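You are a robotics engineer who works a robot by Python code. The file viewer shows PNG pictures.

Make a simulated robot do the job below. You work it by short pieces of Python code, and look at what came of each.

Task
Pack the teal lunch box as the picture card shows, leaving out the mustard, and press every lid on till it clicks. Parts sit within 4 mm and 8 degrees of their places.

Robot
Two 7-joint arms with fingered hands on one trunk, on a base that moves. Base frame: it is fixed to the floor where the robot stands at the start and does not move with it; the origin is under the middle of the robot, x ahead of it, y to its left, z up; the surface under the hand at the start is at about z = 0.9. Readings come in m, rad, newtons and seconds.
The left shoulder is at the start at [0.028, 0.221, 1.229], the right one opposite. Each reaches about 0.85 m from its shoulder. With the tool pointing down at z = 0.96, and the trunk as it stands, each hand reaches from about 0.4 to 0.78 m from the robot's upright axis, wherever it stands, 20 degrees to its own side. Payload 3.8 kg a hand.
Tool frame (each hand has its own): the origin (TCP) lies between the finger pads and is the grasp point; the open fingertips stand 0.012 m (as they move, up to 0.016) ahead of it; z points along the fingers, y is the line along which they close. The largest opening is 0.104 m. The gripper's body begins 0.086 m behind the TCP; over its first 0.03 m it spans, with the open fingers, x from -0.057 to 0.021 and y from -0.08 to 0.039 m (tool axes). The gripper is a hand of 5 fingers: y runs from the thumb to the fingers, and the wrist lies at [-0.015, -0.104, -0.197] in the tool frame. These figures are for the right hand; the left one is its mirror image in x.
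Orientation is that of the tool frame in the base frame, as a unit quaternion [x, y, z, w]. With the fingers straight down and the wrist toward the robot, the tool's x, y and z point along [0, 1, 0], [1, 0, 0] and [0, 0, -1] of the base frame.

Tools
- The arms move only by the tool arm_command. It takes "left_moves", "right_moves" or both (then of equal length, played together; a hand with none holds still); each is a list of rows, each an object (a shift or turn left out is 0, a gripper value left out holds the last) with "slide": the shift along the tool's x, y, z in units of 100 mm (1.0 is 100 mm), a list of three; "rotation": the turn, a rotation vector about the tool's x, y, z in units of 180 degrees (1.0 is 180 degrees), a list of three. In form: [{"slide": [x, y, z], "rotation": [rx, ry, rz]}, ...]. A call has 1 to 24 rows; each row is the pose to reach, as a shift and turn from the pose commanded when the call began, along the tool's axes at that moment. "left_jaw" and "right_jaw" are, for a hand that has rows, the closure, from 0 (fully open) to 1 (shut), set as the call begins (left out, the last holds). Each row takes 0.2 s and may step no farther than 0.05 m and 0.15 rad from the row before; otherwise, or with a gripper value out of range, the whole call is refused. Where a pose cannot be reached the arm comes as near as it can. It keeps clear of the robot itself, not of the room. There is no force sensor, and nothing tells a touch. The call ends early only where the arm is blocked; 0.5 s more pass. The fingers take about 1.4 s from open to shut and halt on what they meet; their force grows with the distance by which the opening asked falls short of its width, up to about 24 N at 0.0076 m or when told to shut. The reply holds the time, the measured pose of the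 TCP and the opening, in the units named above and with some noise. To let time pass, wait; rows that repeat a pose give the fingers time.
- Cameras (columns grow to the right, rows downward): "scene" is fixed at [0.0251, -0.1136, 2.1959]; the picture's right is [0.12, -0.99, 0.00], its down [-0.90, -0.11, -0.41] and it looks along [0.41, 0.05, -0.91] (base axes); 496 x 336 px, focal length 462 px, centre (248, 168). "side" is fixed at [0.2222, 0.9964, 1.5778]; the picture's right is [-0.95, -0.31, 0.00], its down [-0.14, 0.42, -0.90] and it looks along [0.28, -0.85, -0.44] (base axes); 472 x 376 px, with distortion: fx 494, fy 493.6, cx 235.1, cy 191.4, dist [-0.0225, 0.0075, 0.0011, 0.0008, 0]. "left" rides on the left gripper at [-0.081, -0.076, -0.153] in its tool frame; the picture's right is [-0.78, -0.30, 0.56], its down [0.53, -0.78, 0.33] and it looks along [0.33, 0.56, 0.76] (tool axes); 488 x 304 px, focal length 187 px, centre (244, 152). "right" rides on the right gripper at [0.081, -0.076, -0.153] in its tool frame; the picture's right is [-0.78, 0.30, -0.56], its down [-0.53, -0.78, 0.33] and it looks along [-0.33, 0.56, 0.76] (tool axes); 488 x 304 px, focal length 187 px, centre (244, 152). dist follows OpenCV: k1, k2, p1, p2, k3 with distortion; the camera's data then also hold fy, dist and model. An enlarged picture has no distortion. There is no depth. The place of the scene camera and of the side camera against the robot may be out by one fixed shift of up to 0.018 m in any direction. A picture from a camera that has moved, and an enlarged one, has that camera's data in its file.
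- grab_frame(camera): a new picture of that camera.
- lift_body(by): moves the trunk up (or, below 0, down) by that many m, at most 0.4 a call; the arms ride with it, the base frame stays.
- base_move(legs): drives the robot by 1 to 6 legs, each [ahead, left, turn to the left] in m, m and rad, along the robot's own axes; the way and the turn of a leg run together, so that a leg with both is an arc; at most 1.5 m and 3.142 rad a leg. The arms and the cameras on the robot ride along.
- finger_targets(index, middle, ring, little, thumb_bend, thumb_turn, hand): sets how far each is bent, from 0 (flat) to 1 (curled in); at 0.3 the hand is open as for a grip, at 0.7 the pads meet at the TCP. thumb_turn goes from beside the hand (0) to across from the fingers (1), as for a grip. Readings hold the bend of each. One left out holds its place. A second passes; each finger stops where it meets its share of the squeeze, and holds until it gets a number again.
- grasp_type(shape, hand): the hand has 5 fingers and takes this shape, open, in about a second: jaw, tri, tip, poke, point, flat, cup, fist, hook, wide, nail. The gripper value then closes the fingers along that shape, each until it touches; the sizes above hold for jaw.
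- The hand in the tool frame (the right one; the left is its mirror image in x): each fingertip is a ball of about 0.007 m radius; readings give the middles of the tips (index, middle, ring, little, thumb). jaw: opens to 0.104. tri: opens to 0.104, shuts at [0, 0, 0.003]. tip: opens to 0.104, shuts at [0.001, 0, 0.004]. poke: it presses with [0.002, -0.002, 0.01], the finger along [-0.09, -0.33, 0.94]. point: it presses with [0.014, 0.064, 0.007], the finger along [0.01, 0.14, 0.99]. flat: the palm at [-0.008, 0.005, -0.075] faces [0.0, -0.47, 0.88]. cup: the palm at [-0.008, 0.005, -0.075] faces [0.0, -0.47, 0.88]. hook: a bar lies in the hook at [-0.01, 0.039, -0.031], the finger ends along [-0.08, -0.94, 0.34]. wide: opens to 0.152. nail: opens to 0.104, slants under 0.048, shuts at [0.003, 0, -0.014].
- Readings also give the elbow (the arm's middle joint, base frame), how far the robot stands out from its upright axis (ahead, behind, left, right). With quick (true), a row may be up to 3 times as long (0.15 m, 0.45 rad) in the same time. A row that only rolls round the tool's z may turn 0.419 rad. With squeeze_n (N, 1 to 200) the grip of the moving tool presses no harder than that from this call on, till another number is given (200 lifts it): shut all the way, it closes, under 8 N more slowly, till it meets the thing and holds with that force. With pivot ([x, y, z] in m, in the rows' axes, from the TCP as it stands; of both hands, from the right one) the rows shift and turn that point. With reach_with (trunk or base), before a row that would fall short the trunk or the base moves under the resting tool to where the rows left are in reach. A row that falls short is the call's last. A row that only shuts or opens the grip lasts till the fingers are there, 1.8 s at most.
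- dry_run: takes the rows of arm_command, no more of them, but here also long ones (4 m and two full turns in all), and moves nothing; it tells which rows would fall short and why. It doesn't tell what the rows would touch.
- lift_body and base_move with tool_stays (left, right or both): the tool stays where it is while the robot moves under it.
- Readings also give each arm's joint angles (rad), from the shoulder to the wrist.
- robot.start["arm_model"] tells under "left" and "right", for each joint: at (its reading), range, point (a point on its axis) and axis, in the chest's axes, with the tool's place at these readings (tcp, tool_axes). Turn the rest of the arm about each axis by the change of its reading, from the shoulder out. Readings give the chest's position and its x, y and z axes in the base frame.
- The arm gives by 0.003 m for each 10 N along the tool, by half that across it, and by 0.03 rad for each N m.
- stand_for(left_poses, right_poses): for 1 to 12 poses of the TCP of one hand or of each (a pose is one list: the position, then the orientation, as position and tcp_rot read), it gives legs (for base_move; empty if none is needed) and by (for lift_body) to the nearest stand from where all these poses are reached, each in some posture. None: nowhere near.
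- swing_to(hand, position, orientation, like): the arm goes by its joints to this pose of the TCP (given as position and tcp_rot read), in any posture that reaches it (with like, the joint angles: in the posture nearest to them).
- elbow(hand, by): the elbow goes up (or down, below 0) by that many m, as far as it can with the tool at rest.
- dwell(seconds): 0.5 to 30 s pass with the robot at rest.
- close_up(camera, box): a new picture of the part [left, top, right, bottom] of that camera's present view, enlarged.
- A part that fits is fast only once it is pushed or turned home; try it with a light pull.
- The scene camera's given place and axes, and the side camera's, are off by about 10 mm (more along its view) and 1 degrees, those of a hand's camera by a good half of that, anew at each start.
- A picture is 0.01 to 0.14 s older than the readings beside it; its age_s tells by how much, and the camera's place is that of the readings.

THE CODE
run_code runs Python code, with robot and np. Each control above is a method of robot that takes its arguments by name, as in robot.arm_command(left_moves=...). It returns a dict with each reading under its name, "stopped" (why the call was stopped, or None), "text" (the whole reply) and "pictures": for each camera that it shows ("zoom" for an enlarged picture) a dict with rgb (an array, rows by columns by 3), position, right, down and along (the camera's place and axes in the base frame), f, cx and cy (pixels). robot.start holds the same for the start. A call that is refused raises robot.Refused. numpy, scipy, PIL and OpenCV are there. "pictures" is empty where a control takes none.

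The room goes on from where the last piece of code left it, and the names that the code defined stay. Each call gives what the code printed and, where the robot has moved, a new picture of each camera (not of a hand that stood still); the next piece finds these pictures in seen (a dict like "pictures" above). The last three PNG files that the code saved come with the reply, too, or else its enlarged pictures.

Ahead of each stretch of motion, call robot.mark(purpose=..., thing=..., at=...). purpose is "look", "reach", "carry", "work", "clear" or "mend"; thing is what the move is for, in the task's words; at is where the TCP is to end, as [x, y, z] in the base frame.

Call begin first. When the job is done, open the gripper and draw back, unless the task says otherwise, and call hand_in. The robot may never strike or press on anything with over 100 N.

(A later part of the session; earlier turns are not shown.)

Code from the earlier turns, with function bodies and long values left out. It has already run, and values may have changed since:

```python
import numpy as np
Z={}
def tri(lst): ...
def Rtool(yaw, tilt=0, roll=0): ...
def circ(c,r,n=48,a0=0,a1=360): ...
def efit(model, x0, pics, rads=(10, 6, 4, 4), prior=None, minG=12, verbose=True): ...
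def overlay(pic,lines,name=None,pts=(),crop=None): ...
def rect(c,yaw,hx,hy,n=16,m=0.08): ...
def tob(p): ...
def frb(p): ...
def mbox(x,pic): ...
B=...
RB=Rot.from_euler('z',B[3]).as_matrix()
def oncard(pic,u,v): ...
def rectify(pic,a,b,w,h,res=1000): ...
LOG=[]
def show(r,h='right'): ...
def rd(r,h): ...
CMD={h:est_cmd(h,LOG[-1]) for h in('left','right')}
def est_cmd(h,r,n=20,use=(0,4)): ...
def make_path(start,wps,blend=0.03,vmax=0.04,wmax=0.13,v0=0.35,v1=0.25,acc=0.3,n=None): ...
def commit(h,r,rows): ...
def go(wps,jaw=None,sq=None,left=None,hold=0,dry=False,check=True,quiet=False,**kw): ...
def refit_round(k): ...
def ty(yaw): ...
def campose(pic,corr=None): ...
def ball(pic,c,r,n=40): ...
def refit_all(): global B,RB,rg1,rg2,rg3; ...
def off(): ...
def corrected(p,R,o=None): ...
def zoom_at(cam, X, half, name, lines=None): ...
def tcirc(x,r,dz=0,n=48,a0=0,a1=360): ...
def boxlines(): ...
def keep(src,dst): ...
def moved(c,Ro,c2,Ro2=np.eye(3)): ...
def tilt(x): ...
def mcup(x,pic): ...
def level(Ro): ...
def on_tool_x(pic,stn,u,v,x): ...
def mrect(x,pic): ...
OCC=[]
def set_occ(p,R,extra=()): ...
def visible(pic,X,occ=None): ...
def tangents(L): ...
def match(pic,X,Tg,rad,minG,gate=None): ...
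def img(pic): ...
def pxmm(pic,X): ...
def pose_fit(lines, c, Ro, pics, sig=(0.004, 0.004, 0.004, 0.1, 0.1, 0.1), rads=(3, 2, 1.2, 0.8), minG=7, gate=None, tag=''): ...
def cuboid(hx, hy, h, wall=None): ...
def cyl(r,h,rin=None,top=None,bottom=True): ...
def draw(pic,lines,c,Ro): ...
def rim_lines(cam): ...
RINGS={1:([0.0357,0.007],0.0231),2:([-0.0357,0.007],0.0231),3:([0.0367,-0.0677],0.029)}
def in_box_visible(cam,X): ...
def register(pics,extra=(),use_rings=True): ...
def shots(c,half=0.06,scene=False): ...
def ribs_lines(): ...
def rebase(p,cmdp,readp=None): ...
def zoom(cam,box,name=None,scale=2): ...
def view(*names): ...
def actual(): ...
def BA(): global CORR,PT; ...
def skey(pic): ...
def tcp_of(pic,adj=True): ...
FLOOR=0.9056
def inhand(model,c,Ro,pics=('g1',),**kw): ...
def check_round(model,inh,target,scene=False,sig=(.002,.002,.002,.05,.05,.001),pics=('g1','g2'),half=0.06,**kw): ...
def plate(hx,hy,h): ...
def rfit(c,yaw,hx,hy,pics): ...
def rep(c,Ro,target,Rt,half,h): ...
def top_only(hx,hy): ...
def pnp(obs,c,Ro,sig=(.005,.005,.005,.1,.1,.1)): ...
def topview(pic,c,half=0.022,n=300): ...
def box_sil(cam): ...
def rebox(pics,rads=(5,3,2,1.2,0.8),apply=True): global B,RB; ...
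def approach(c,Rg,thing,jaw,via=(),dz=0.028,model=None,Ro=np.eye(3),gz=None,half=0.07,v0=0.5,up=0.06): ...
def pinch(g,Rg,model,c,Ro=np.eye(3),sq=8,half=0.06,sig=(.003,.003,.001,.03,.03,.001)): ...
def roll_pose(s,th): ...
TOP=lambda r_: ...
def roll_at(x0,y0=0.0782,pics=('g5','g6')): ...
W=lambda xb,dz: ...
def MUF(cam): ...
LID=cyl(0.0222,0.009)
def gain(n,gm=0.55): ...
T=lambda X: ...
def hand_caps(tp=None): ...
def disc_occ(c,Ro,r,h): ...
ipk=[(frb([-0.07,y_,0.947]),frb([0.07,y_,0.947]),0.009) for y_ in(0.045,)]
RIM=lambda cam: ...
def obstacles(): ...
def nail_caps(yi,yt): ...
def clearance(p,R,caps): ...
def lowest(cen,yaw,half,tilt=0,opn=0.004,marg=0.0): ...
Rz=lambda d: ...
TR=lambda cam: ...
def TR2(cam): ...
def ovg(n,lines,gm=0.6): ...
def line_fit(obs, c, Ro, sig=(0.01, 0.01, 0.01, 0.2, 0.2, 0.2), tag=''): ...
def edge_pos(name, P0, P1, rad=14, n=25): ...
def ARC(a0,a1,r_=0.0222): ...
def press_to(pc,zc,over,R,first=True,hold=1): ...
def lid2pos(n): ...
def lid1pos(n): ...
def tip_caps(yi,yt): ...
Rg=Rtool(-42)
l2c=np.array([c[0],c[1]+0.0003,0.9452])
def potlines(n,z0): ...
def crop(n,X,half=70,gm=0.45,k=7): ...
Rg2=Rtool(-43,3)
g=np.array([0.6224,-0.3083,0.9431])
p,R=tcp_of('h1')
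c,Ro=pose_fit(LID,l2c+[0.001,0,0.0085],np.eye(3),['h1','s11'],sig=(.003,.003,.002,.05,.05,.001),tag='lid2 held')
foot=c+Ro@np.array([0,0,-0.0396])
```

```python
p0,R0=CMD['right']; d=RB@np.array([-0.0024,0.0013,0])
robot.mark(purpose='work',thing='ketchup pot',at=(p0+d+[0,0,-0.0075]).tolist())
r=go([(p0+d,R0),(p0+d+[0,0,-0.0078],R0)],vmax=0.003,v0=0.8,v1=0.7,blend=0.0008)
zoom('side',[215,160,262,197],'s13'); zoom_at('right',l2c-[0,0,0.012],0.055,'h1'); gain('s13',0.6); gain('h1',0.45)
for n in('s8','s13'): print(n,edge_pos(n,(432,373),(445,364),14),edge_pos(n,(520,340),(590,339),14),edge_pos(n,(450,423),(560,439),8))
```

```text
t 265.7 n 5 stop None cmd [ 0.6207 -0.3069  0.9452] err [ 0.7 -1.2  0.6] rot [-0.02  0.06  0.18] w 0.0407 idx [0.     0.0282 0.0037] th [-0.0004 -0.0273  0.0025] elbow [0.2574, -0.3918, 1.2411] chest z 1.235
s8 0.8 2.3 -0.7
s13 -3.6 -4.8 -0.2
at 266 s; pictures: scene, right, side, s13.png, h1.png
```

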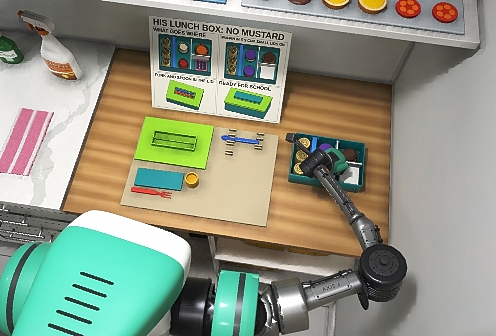

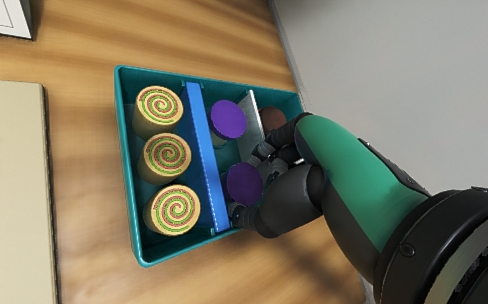

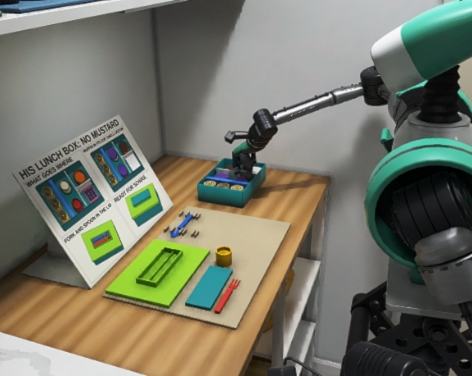

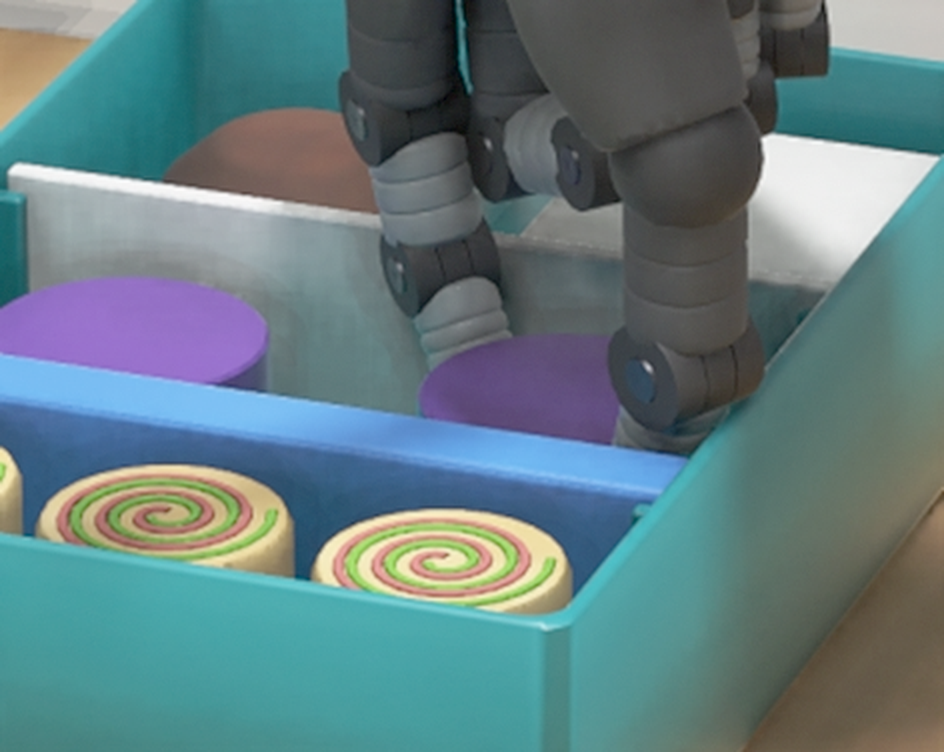

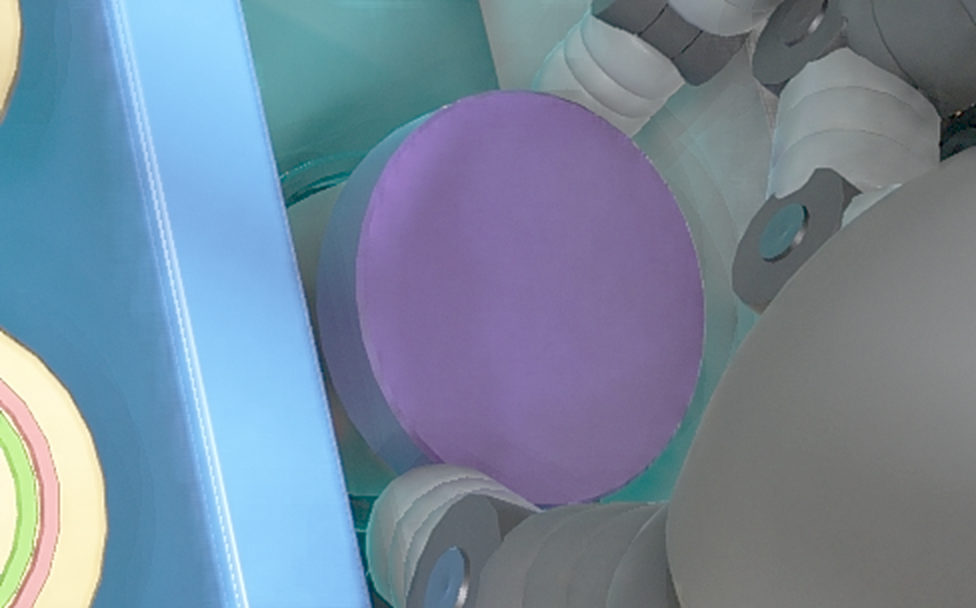

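```python
p0,R0=CMD['right']
robot.mark(purpose='clear',thing='ketchup pot',at=(p0+[0,0,0.04]).tolist())
r=go([(p0+R0@np.array([0,0.001,0])+[0,0,0.0005],R0)],jaw=0.555,hold=1,vmax=0.005)
p1=CMD['right'][0]
r=go([(p1+[0,0,0.02],R0),(p1+[0.005,0.012,0.045],Rtool(-35))],vmax=0.025,v0=0.3,v1=0.5,blend=0.012)
print({k:v for k,v in PT.items() if k[0] in 'gct'})
OCC[:]=[]
gl0=np.array([0.679,0.158,0.919])
zoom('side',[98,232,218,316],'g2'); zoom('scene',[128,110,222,174],'g4'); zoom('side',[215,160,262,197],'s14')
view('g2','g4'); gain('s14',0.7)
for n in('s8','s14'): print(n,edge_pos(n,(432,373),(445,364),14),edge_pos(n,(520,340),(590,339),14),edge_pos(n,(450,423),(560,439),8))
```

```text
t 266.6 n 2 stop None cmd [ 0.6214 -0.3075  0.9456] err [ 0.5 -0.9 -0.1] rot [-0.02  0.06  0.18] w 0.0434 idx [-0.001   0.0307  0.0035] th [-0.001  -0.0283  0.0027] elbow [0.2574, -0.3918, 1.2411] chest z 1.235
t 267.9 n 4 stop None cmd [ 0.6264 -0.2955  0.9906] err [ 0.5  0.3 -0.1] rot [ 0.06 -0.36  0.03] w 0.0467 idx [-0.0004  0.0297  0.0042] th [ 0.0002 -0.0324  0.0024] elbow [0.2444, -0.3967, 1.2481] chest z 1.2329
{'cFL': array([0.7061, 0.2242, 0.9326]), 'cFR': array([0.7   , 0.0899, 0.9325]), 'cNL': array([0.657 , 0.2265, 0.9327]), 'cNR': array([0.652 , 0.0908, 0.9326]), 'cupT': array([0.549 , 0.0176, 0.9312]), 'gFL': array([0.7593, 0.2669, 0.9192]), 'gFR': array([0.75  , 0.0439, 0.919 ]), 'gNL': array([0.6074, 0.2724, 0.9187]), 'gNR': array([0.5987, 0.0504, 0.9188]), 'tFL': array([0.5787, 0.253 , 0.9179]), 'tFR': array([0.5764, 0.111 , 0.9178]), 'tNL': array([0.5224, 0.2541, 0.9178]), 'tNR': array([0.5207, 0.112 , 0.9178]), 'trFL': array([0.7662, 0.2724, 0.9079]), 'trFR': array([ 0.7473, -0.1658,  0.9079]), 'trNL': array([0.4579, 0.2851, 0.908 ]), 'trNR': array([ 0.4397, -0.1532,  0.908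 ])}
s8 0.8 2.3 -0.7
s14 -0.5 0.5 -0.4
at 268 s; pictures: scene, right, side, g2.png, g4.png, s14.png
```

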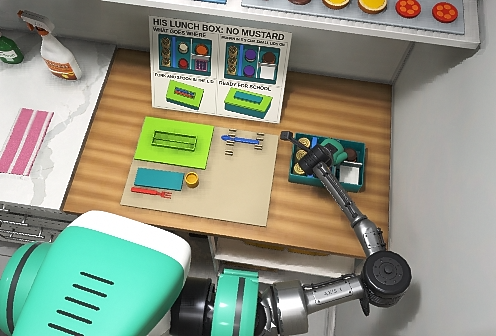

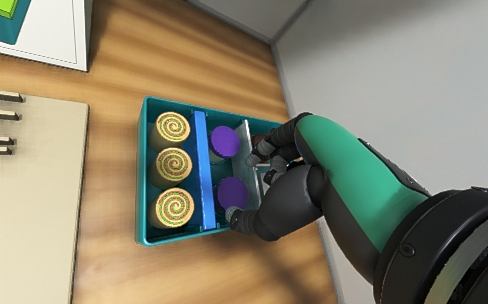

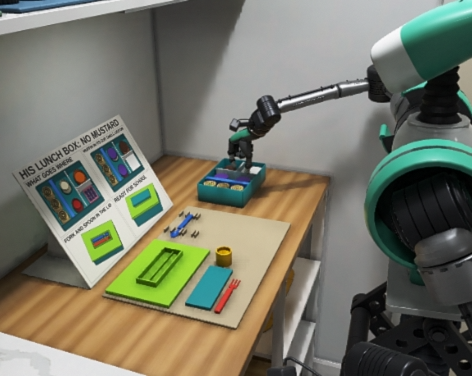

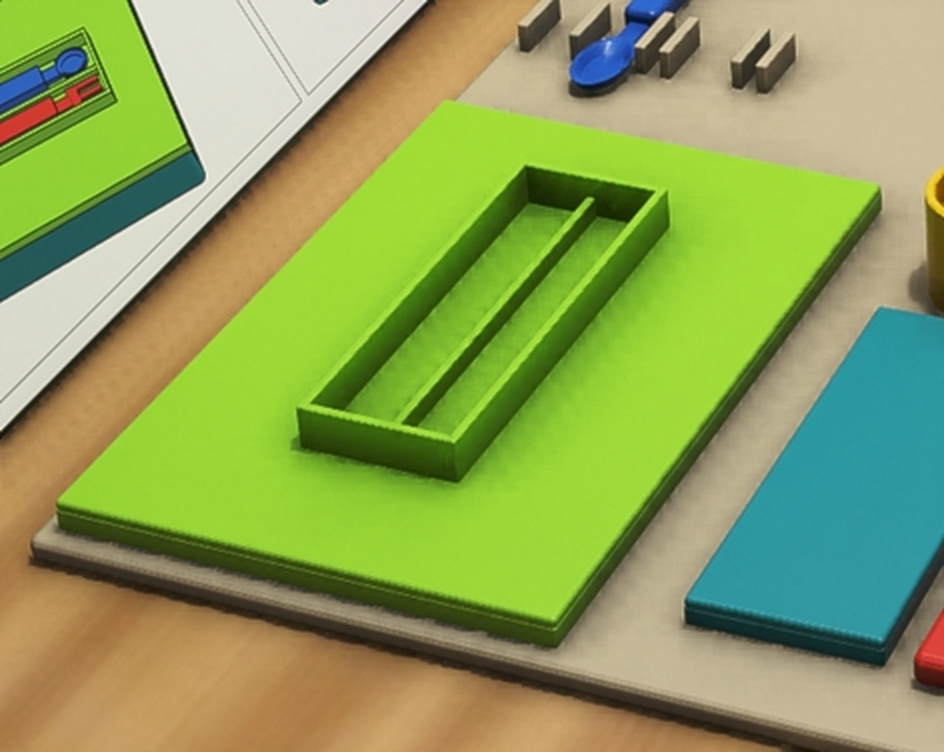

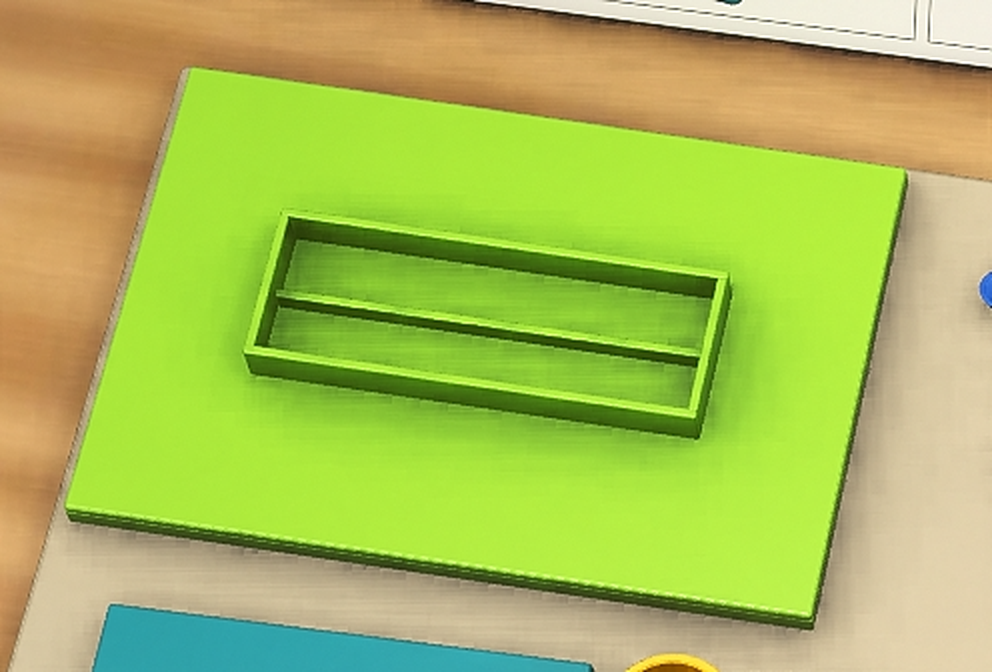

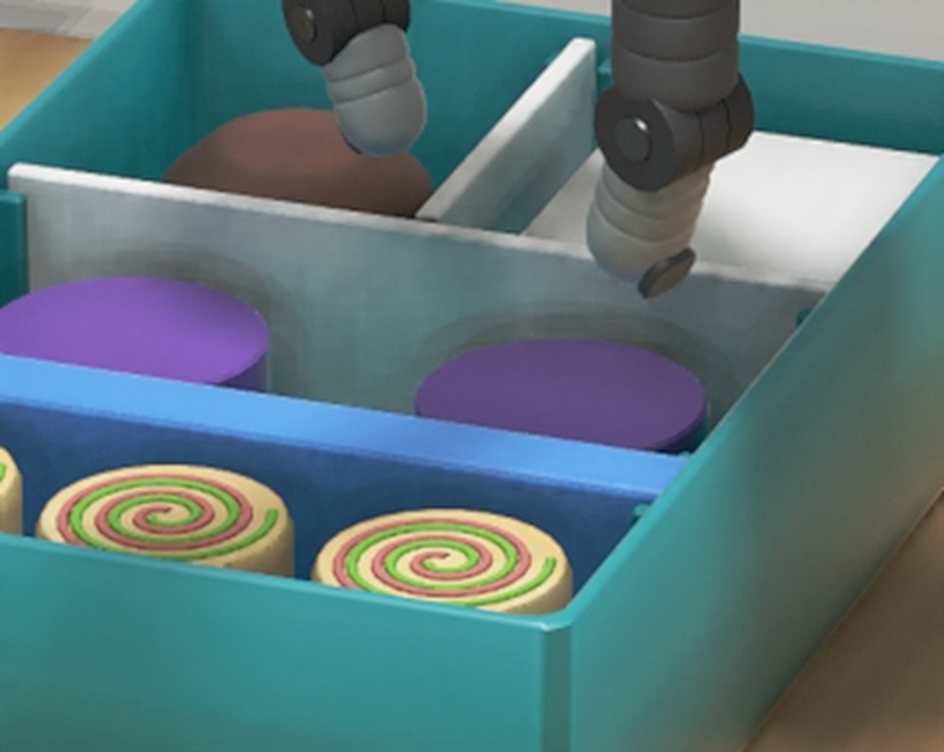

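```python
GHX,GHY,GH=0.076,0.1113,0.0092; WHX,WHY,WH=0.0245,0.0674,0.0137
def GL(cam):
    L=cuboid(GHX,GHY,GH)(cam)
    return L+[l+[0,0,WH] for l in rect([0,0,0],0,WHX,WHY,n=14,m=0.1)]
cg,Rgl=pose_fit(GL,[0.6788,0.1584,0.919],Rz(-2.3),['g2','g4'],sig=(.004,.004,.002,.01,.01,.05),rads=(2,1.2,0.8),tag='green lid')
for k in('g2','g4'): overlay(k,draw(k,GL,cg,Rgl),name=k)
TL=lambda X:((X-cg)@Rgl*1000).round(1)
print('rib right end',TL(tri([('g2',591,200),('g4',697,357)])))
print('well inner FR',TL(tri([('g2',528,169),('g4',716,280)])),'inner NR',TL(tri([('g2',657,191),('g4',686,409)])),'outer NL',TL(tri([('g2',456,441),('g4',245,351)])),'outer FL',TL(tri([('g2',298,407),('g4',284,211)])))
print('floor FR',TL(tri([('g2',530,203),('g4',712,297)])))
yg=np.degrees(np.arctan2(Rgl[1,0],Rgl[0,0])); Rg=Rtool(yg)
g=np.array([cg[0],cg[1],0.9315])
go([(np.array([0.66,-0.1,0.995]),Rtool(-20)),(g+[0,0,0.06],Rg),(g,Rg)],dry=True)
```

```text
fit green lid c [0.6787 0.1584 0.9191] d [-0.1 -0.   0.1] tilt [0.1 0.1] yaw -2.4 n 327 inl 0.81
rib right end [ -0.8 -62.8   7.8]
well inner FR [ 21.7 -64.5  13.7] inner NR [-22.3 -64.5  14.8] outer NL [-24.4  67.3  14.8] outer FL [24.5 67.5 14.2]
floor FR [ 21.2 -62.5   2.9]
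16 rows: every row is in reach
at 268 s; pictures: scene, side, g2.png, g4.png
```

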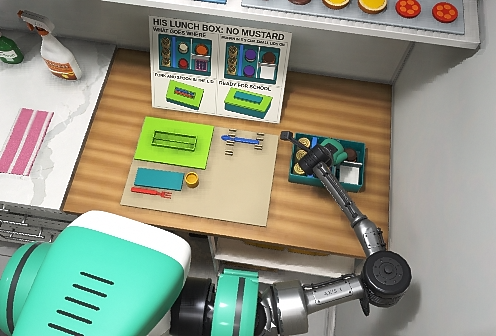

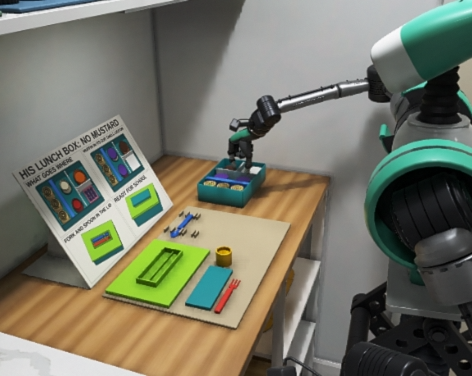

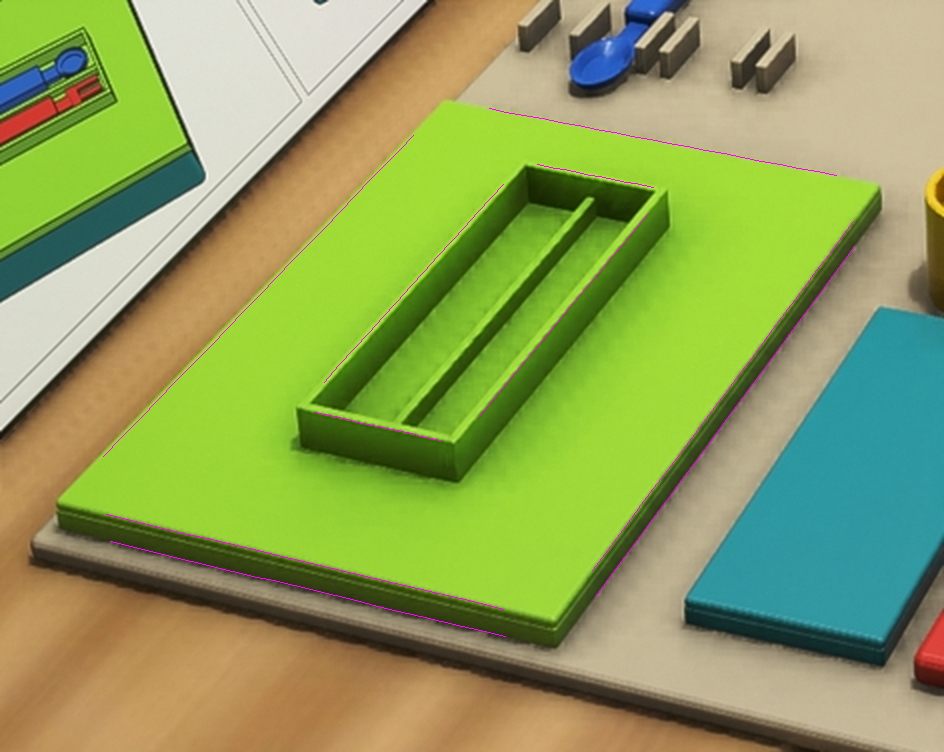

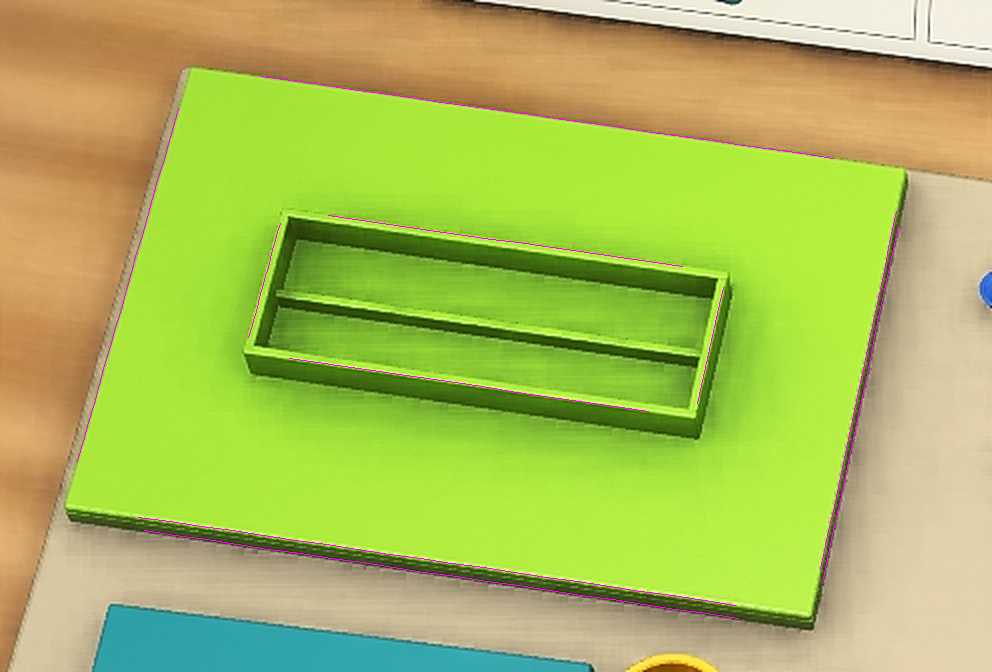

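```python
WH=0.0143
g=np.array([cg[0],cg[1],0.9316]); Rg=Rtool(yg)
robot.mark(purpose='reach',thing='green lid',at=g.tolist())
r=robot.grasp_type(shape='tri',hand='right'); LOG.append(r)
r=go([(np.array([0.66,-0.05,0.995]),Rtool(-15)),(g+[0,0,0.058],Rg),(g+[0,0,0.022],Rg)],jaw=0.42,blend=0.04,v0=0.4,v1=0.3)
print(r['right_fingertips'])
p,R=actual(); set_occ(p,R); Z['g1']=robot.grab_frame(camera='right')['pictures']['right']; zoom('right',[60,40,420,264],'g1')
c,Ro=pose_fit(GL,cg,Rgl,['g1'],sig=(.003,.003,.0005,.003,.003,.02),rads=(2,1.2,0.8),tag='green lid hand'); overlay('g1',draw('g1',GL,c,Ro),name='g1')
zoom('side',[185,145,275,215],'g5'); zoom('scene',[285,125,375,190],'g6'); OCC[:]=[]
rebox(['g5','g6'],apply=False); print(B)
overlay('g5',boxlines()[:8],name='g5'); view('g6')
```

```text
t 272.5 n 15 stop None cmd [0.6787 0.1584 0.9536] err [ 0.1  0.2 -1. ] rot [0.   0.   0.01] w 0.0601 idx [0.0086 0.0373 0.0042] th [ 0.0004 -0.0382  0.003 ] elbow [0.4366, -0.1358, 1.2425] chest z 1.2332
[[0.0086, 0.0373, 0.0042], [-0.0094, 0.0381, 0.0038], [-0.0256, -0.0069, -0.0546], [-0.0365, -0.0076, -0.0618], [0.0004, -0.0382, 0.003]]
 fit green lid hand c [0.6789 0.1583 0.919 ] d [ 0.2 -0.  -0.2] tilt [-0.6 -0.6] yaw -2.7 n 85 inl 0.99
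 fit box c [ 0.657  -0.3173  0.9588] d [ 0.5 -0.5 -0. ] tilt [-0. -0.] yaw -3.2 n 427 inl 0.83
[ 0.6565 -0.3168  0.9588 -0.059   0.0726  0.1078]
at 272 s; pictures: scene, right, side, g1.png, g5.png, g6.png
```

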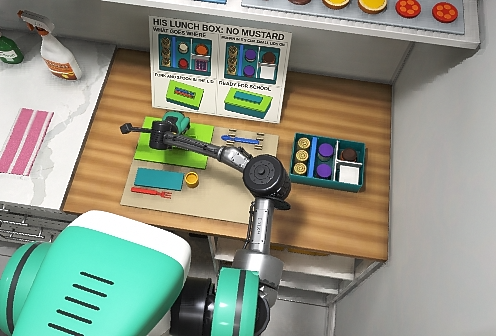

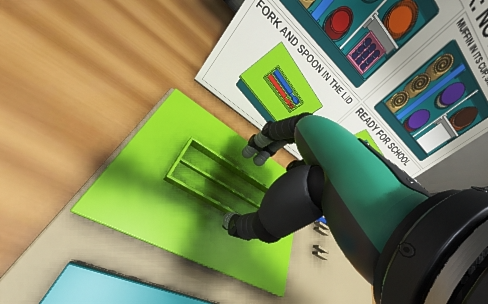

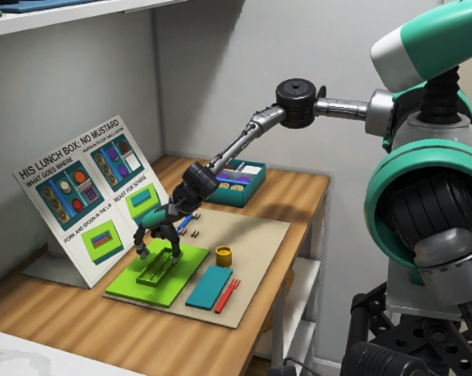

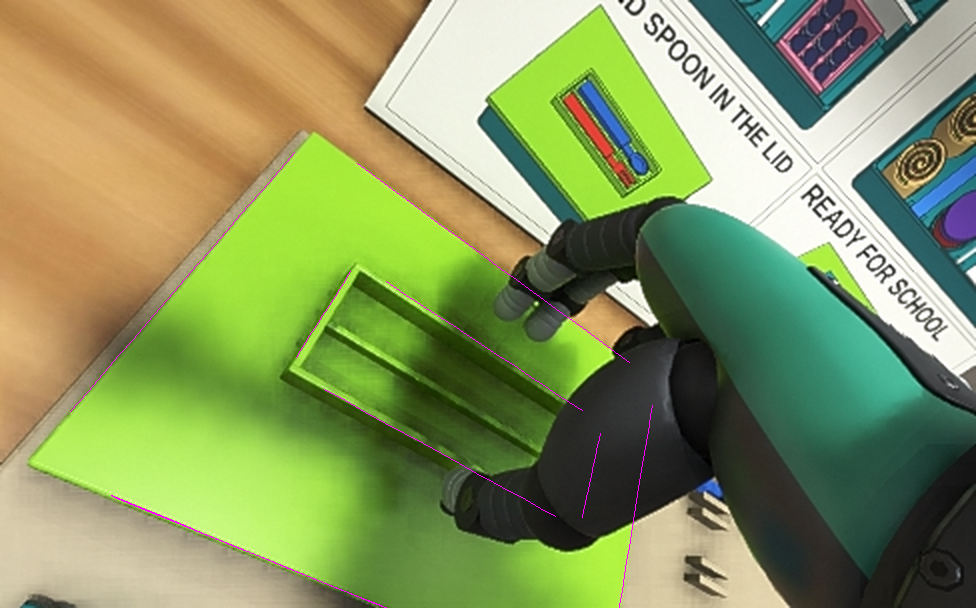

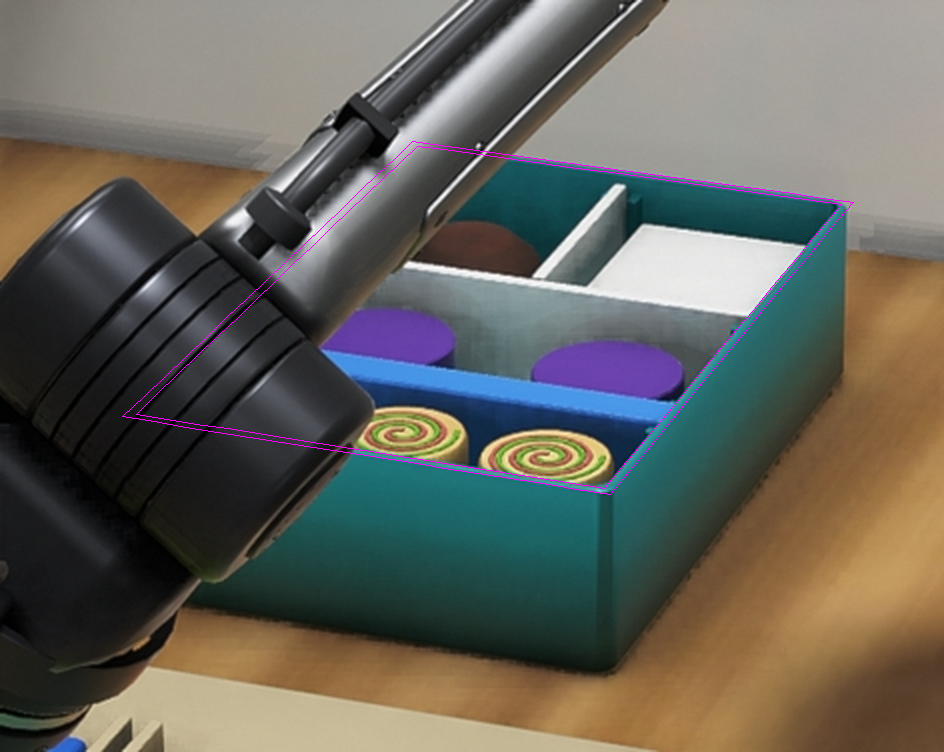

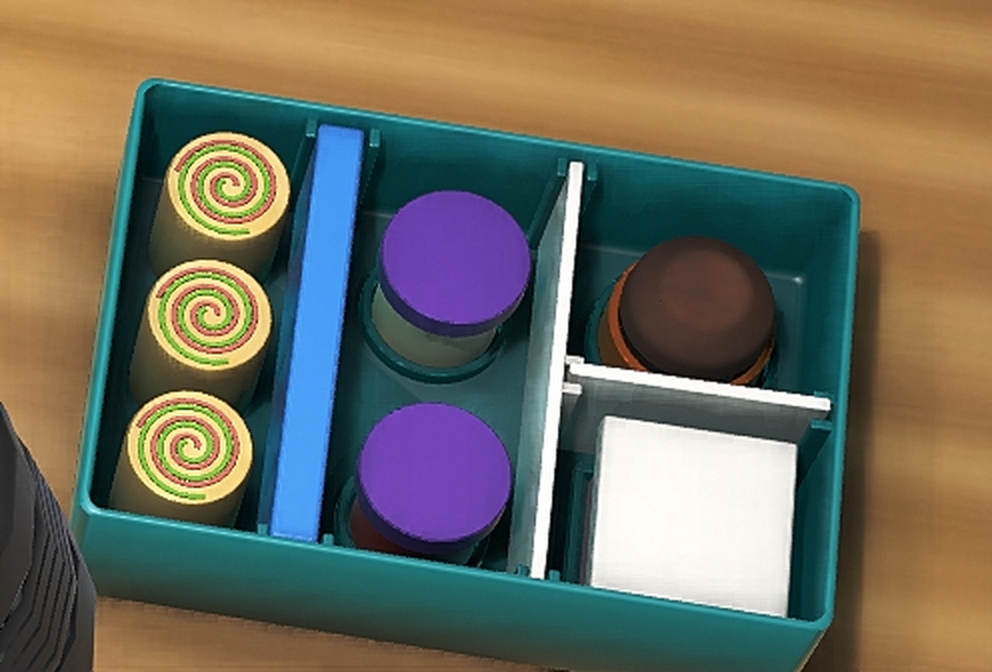

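```python
OCC[:]=[]
rebox(['g5','g6'],apply=True); print(B)
zoom('scene',[332,158,362,180],'g7'); zoom('side',[235,150,275,182],'s15')
WT=lambda cam:[l+[0,0,-0.0004] for l in rect([0,0,0],0,0.0279,0.0279,n=24,m=0.12)]
def WT2(cam):
    L=WT(cam); return [L[0],L[1],L[3]] if cam[1]<0.8 else [L[0][len(L[0])//3:] if L[0][0][1]>0 else L[0][:-len(L[0])//3],L[1][:-6] if L[1][0][0]>0 else L[1][6:]]
w0=frb([-0.0376,-0.0673,0.948])
cwl,Rwl=pose_fit(WT2,w0,RB,['g7','s15'],sig=(.003,.003,.003,.02,.02,.05),rads=(1.5,1,0.6),tag='white lid'); print(tob(cwl))
overlay('g7',draw('g7',WT2,cwl,Rwl),name='g7'); overlay('s15',draw('s15',WT2,cwl,Rwl),name='s15')
for nm,pos,r_ in(('lid1',[0.0357,0.007,0.9452],0.0222),('lid2',[-0.0357,0.007,0.9452],0.0222),('rollF',[0.0438,0.0782,0.9506],0.018),('rollM',[0,0.0782,0.9506],0.018),('rollN',[-0.0438,0.0782,0.9506],0.018)):
    q,_=pose_fit(TOP(r_),frb(pos),np.eye(3),['g6'],sig=(.003,.003,.00001,.0001,.0001,.001),rads=(2.5,1.5,0.8),tag=nm); print('   off mm',((tob(q)-pos)*1000).round(1))
zoom('right',[255,35,335,110],'k3'); gain('k3',0.8)
```

```text
fit box c [ 0.657  -0.3173  0.9588] d [ 0.5 -0.5 -0. ] tilt [-0. -0.] yaw -3.2 n 427 inl 0.83
[ 0.657  -0.3173  0.9588 -0.0563  0.0726  0.1078]
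 fit white lid c [ 0.6162 -0.3841  0.9467] d [ 0.6 -1.7 -1.3] tilt [-1.1 -0.1] yaw -2.9 n 100 inl 1.00
[-0.0369 -0.069   0.9467]
 fit lid1 c [ 0.693  -0.3123  0.9452] d [-0.1  0.  -0. ] tilt [0. 0.] yaw -0.0 n 60 inl 0.95
   off mm [-0.1  0.  -0. ]
 fit lid2 c [ 0.622  -0.309   0.9452] d [ 0.3 -0.6 -0. ] tilt [0. 0.] yaw -0.0 n 60 inl 0.97
   off mm [ 0.3 -0.6 -0. ]
 fit rollF c [ 0.7058 -0.2431  0.9506] d [ 0.7 -1.4  0. ] tilt [ 0. -0.] yaw -0.0 n 60 inl 1.00
   off mm [ 0.7 -1.4  0. ]
 fit rollM c [ 0.6625 -0.2401  0.9506] d [ 1.1 -0.8  0. ] tilt [ 0. -0.] yaw -0.0 n 60 inl 1.00
   off mm [ 1.1 -0.8  0. ]
 fit rollN c [ 0.619  -0.2369  0.9506] d [ 1.3 -0.2  0. ] tilt [ 0. -0.] yaw -0.0 n 60 inl 1.00
   off mm [ 1.3 -0.1  0. ]
at 272 s; pictures: g7.png, s15.png, k3.png
```

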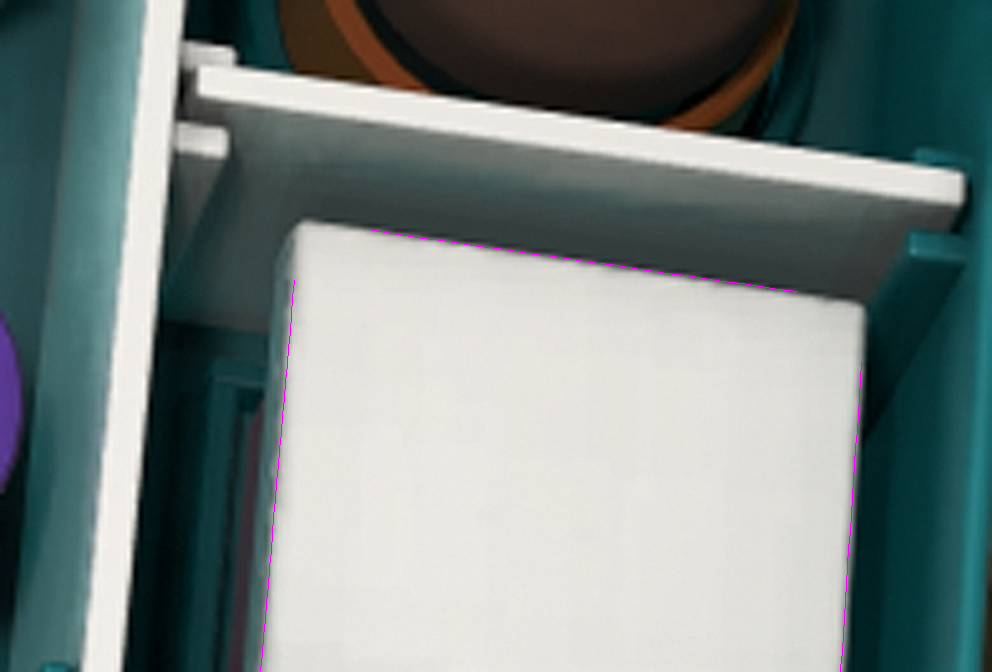

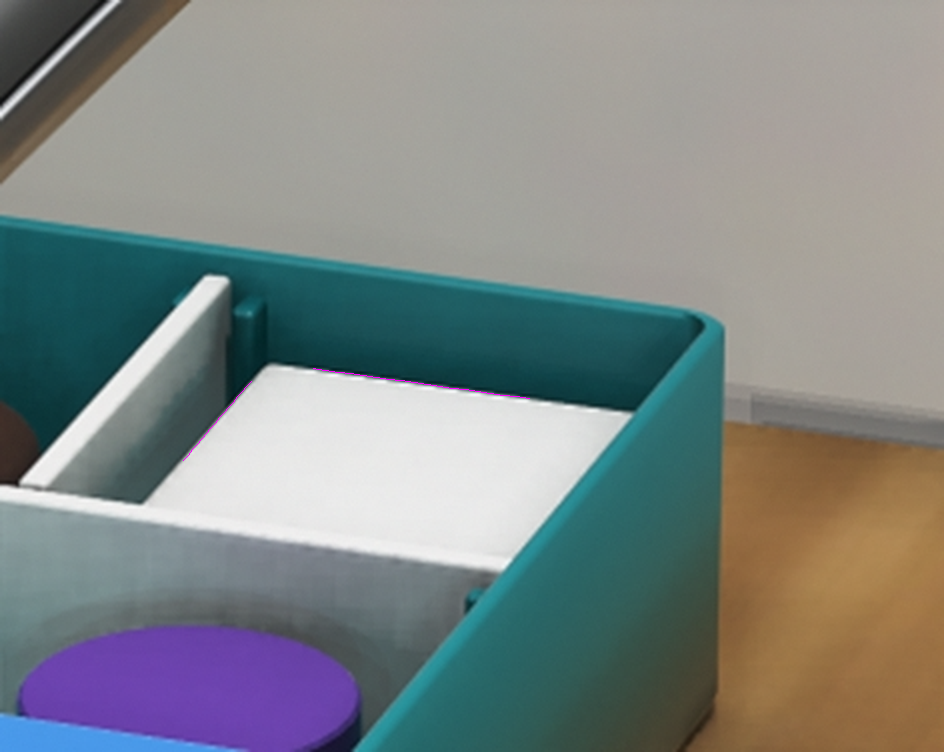

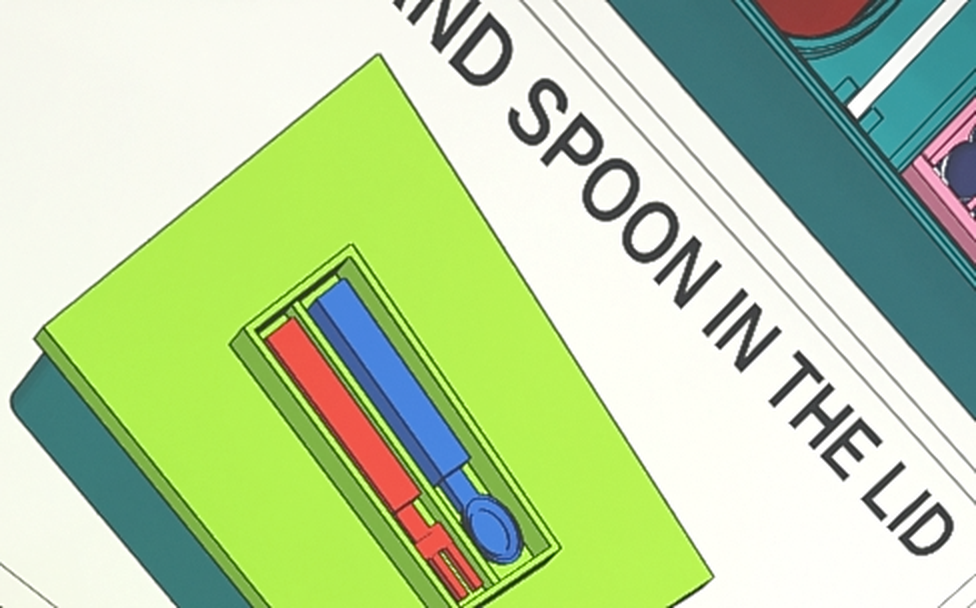

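```python
q,Rq=pose_fit(WT2,cwl,Rz(-3.0),['g7','s15'],sig=(.003,.003,.003,.00001,.00001,.05),rads=(1,0.6),tag='white lid level'); print(tob(q))
g=np.array([cg[0],cg[1],0.9315]); 
r=go([(g,Rg)],vmax=0.012,v0=0.6,v1=0.25)
r=go([],hold=1,jaw=1.0,sq=12); print(r['right_fingertips'])
robot.mark(purpose='carry',thing='green lid',at=[B[0],B[1],0.976])
r=go([(g+[0,0,0.03],Rg)],vmax=0.01,v0=0.4,v1=1.0)
p,R=actual(); set_occ(p,R); zoom('right',[40,40,420,277],'g1'); zoom('side',[98,222,218,306],'g2')
c,Ro,inh=inhand(GL,cg+[0,0,0.0295],Rgl,('g1','g2'),sig=(.003,.003,.003,.05,.05,.03),rads=(4,3,2,1.2,0.8)); print(inh[0])
for k in('g1','g2'): overlay(k,draw(k,GL,c,Ro),name=k)
```

```text
fit white lid level c [ 0.616  -0.3839  0.9473] d [-0.3  0.1  0.6] tilt [-0. -0.] yaw -2.7 n 101 inl 1.00
[-0.0372 -0.0688  0.9473]
t 273.6 n 4 stop None cmd [0.6787 0.1584 0.9315] err [ 0.6  0.7 -0.9] rot [0.   0.   0.01] w 0.0601 idx [0.0086 0.0373 0.0042] th [ 0.0004 -0.0382  0.003 ] elbow [0.4375, -0.1344, 1.2289] chest z 1.2332
t 274.7 n 1 stop None cmd [0.6787 0.1584 0.9315] err [ 0.3  0.6 -1. ] rot [0.   0.   0.01] w 0.0459 idx [0.0094 0.0299 0.0042] th [ 0.0002 -0.0304  0.003 ] elbow [0.4378, -0.1358, 1.2299] chest z 1.2332
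[[0.0094, 0.0299, 0.0042], [-0.0089, 0.0301, 0.0034], [-0.0252, -0.0074, -0.058], [-0.0357, -0.0078, -0.0638], [0.0002, -0.0304, 0.003]]
t 276.0 n 4 stop None cmd [0.6787 0.1584 0.9615] err [ 1.1 -0.2  0.4] rot [ 0.16 -0.    0.01] w 0.0445 idx [0.0096 0.0294 0.0033] th [-0.0002 -0.0309  0.0029] elbow [0.4371, -0.14, 1.2477] chest z 1.233
 fit  c [0.6791 0.1582 0.9504] d [ 0.4 -0.2  1.8] tilt [-0.5 -0.3] yaw -2.1 n 215 inl 0.82
[-0.0004  0.      0.0109]
at 276 s; pictures: scene, right, side, g1.png, g2.png
```

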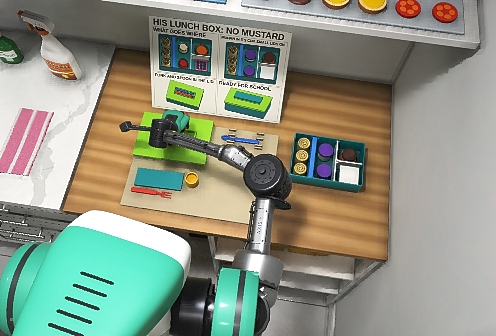

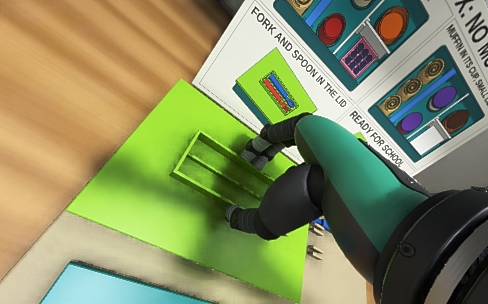

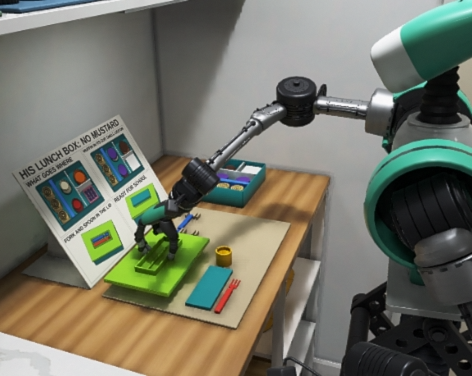

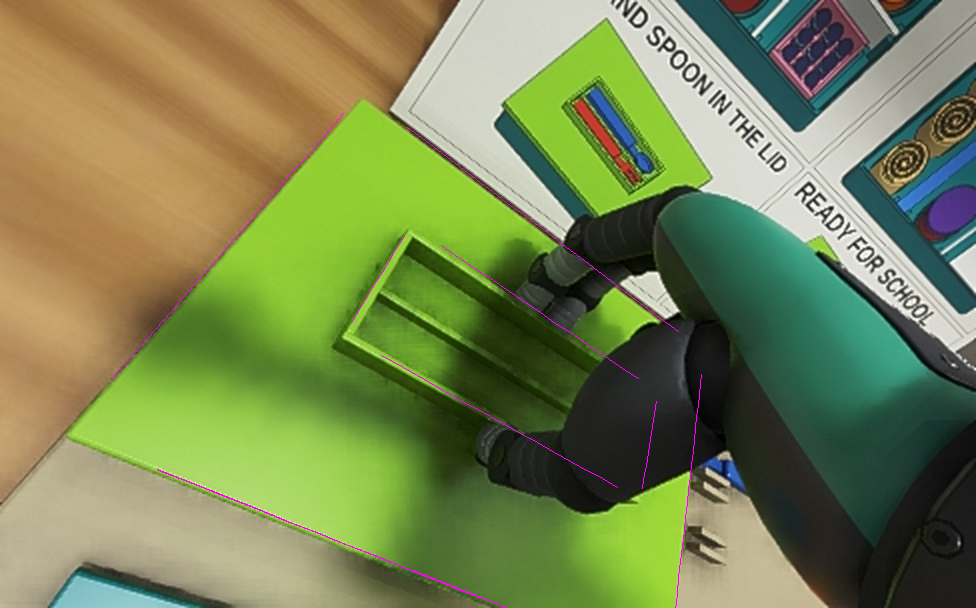

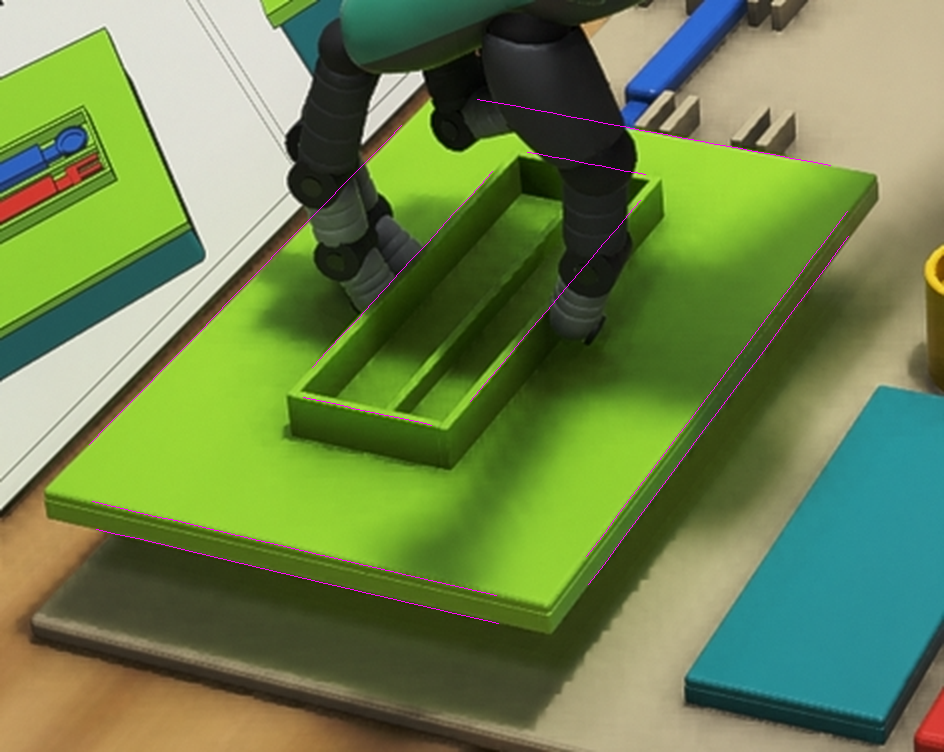

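```python
yB=np.degrees(B[3]); Rg=Rtool(yB-0.15); tgt=np.array([B[0],B[1],0])-Rg@np.array([-0.0003,0,0])
p0=CMD['right'][0]
r=go([(p0+[-0.004,-0.03,0.032],Rtool(yg)),(np.array([0.665,-0.06,1.0]),Rg),(np.array([tgt[0],tgt[1],1.0]),Rg),(np.array([tgt[0],tgt[1],0.9863]),Rg)],blend=0.02,v0=0.3,vmax=0.035,acc=0.2,v1=0.2)
p,R=actual(); c=p+R@inh[0]; Ro=R@inh[1]
zoom('right',[40,40,420,277],'g1'); zoom('side',[185,140,275,212],'g5'); zoom('scene',[282,120,378,188],'g6')
set_occ(p,R)
c,Ro,inh=inhand(GL,c,Ro,('g1','g5'),sig=(.003,.003,.003,.03,.03,.03),rads=(3,2,1.2,0.8)); print(inh[0],'rel box',tob(c))
for k in('g1','g5','g6'): overlay(k,draw(k,GL,c,Ro),name=k)
```

```text
t 280.6 n 18 stop None cmd [ 0.657  -0.317   0.9863] err [-0.4  0.6  1.4] rot [ 0.08  0.08 -0.11] w 0.0439 idx [0.0074 0.0286 0.0049] th [-0.0002 -0.0309  0.0029] elbow [0.2341, -0.4008, 1.2418] chest z 1.2335
 fit  c [ 0.6556 -0.317   0.9747] d [-1.2  0.  -1.1] tilt [-0.5 -0.2] yaw -3.8 n 218 inl 0.94
[-0.0004 -0.0012  0.012 ] rel box [-0.0014  0.0003  0.9747]
at 281 s; pictures: scene, right, side, g1.png, g5.png, g6.png
```

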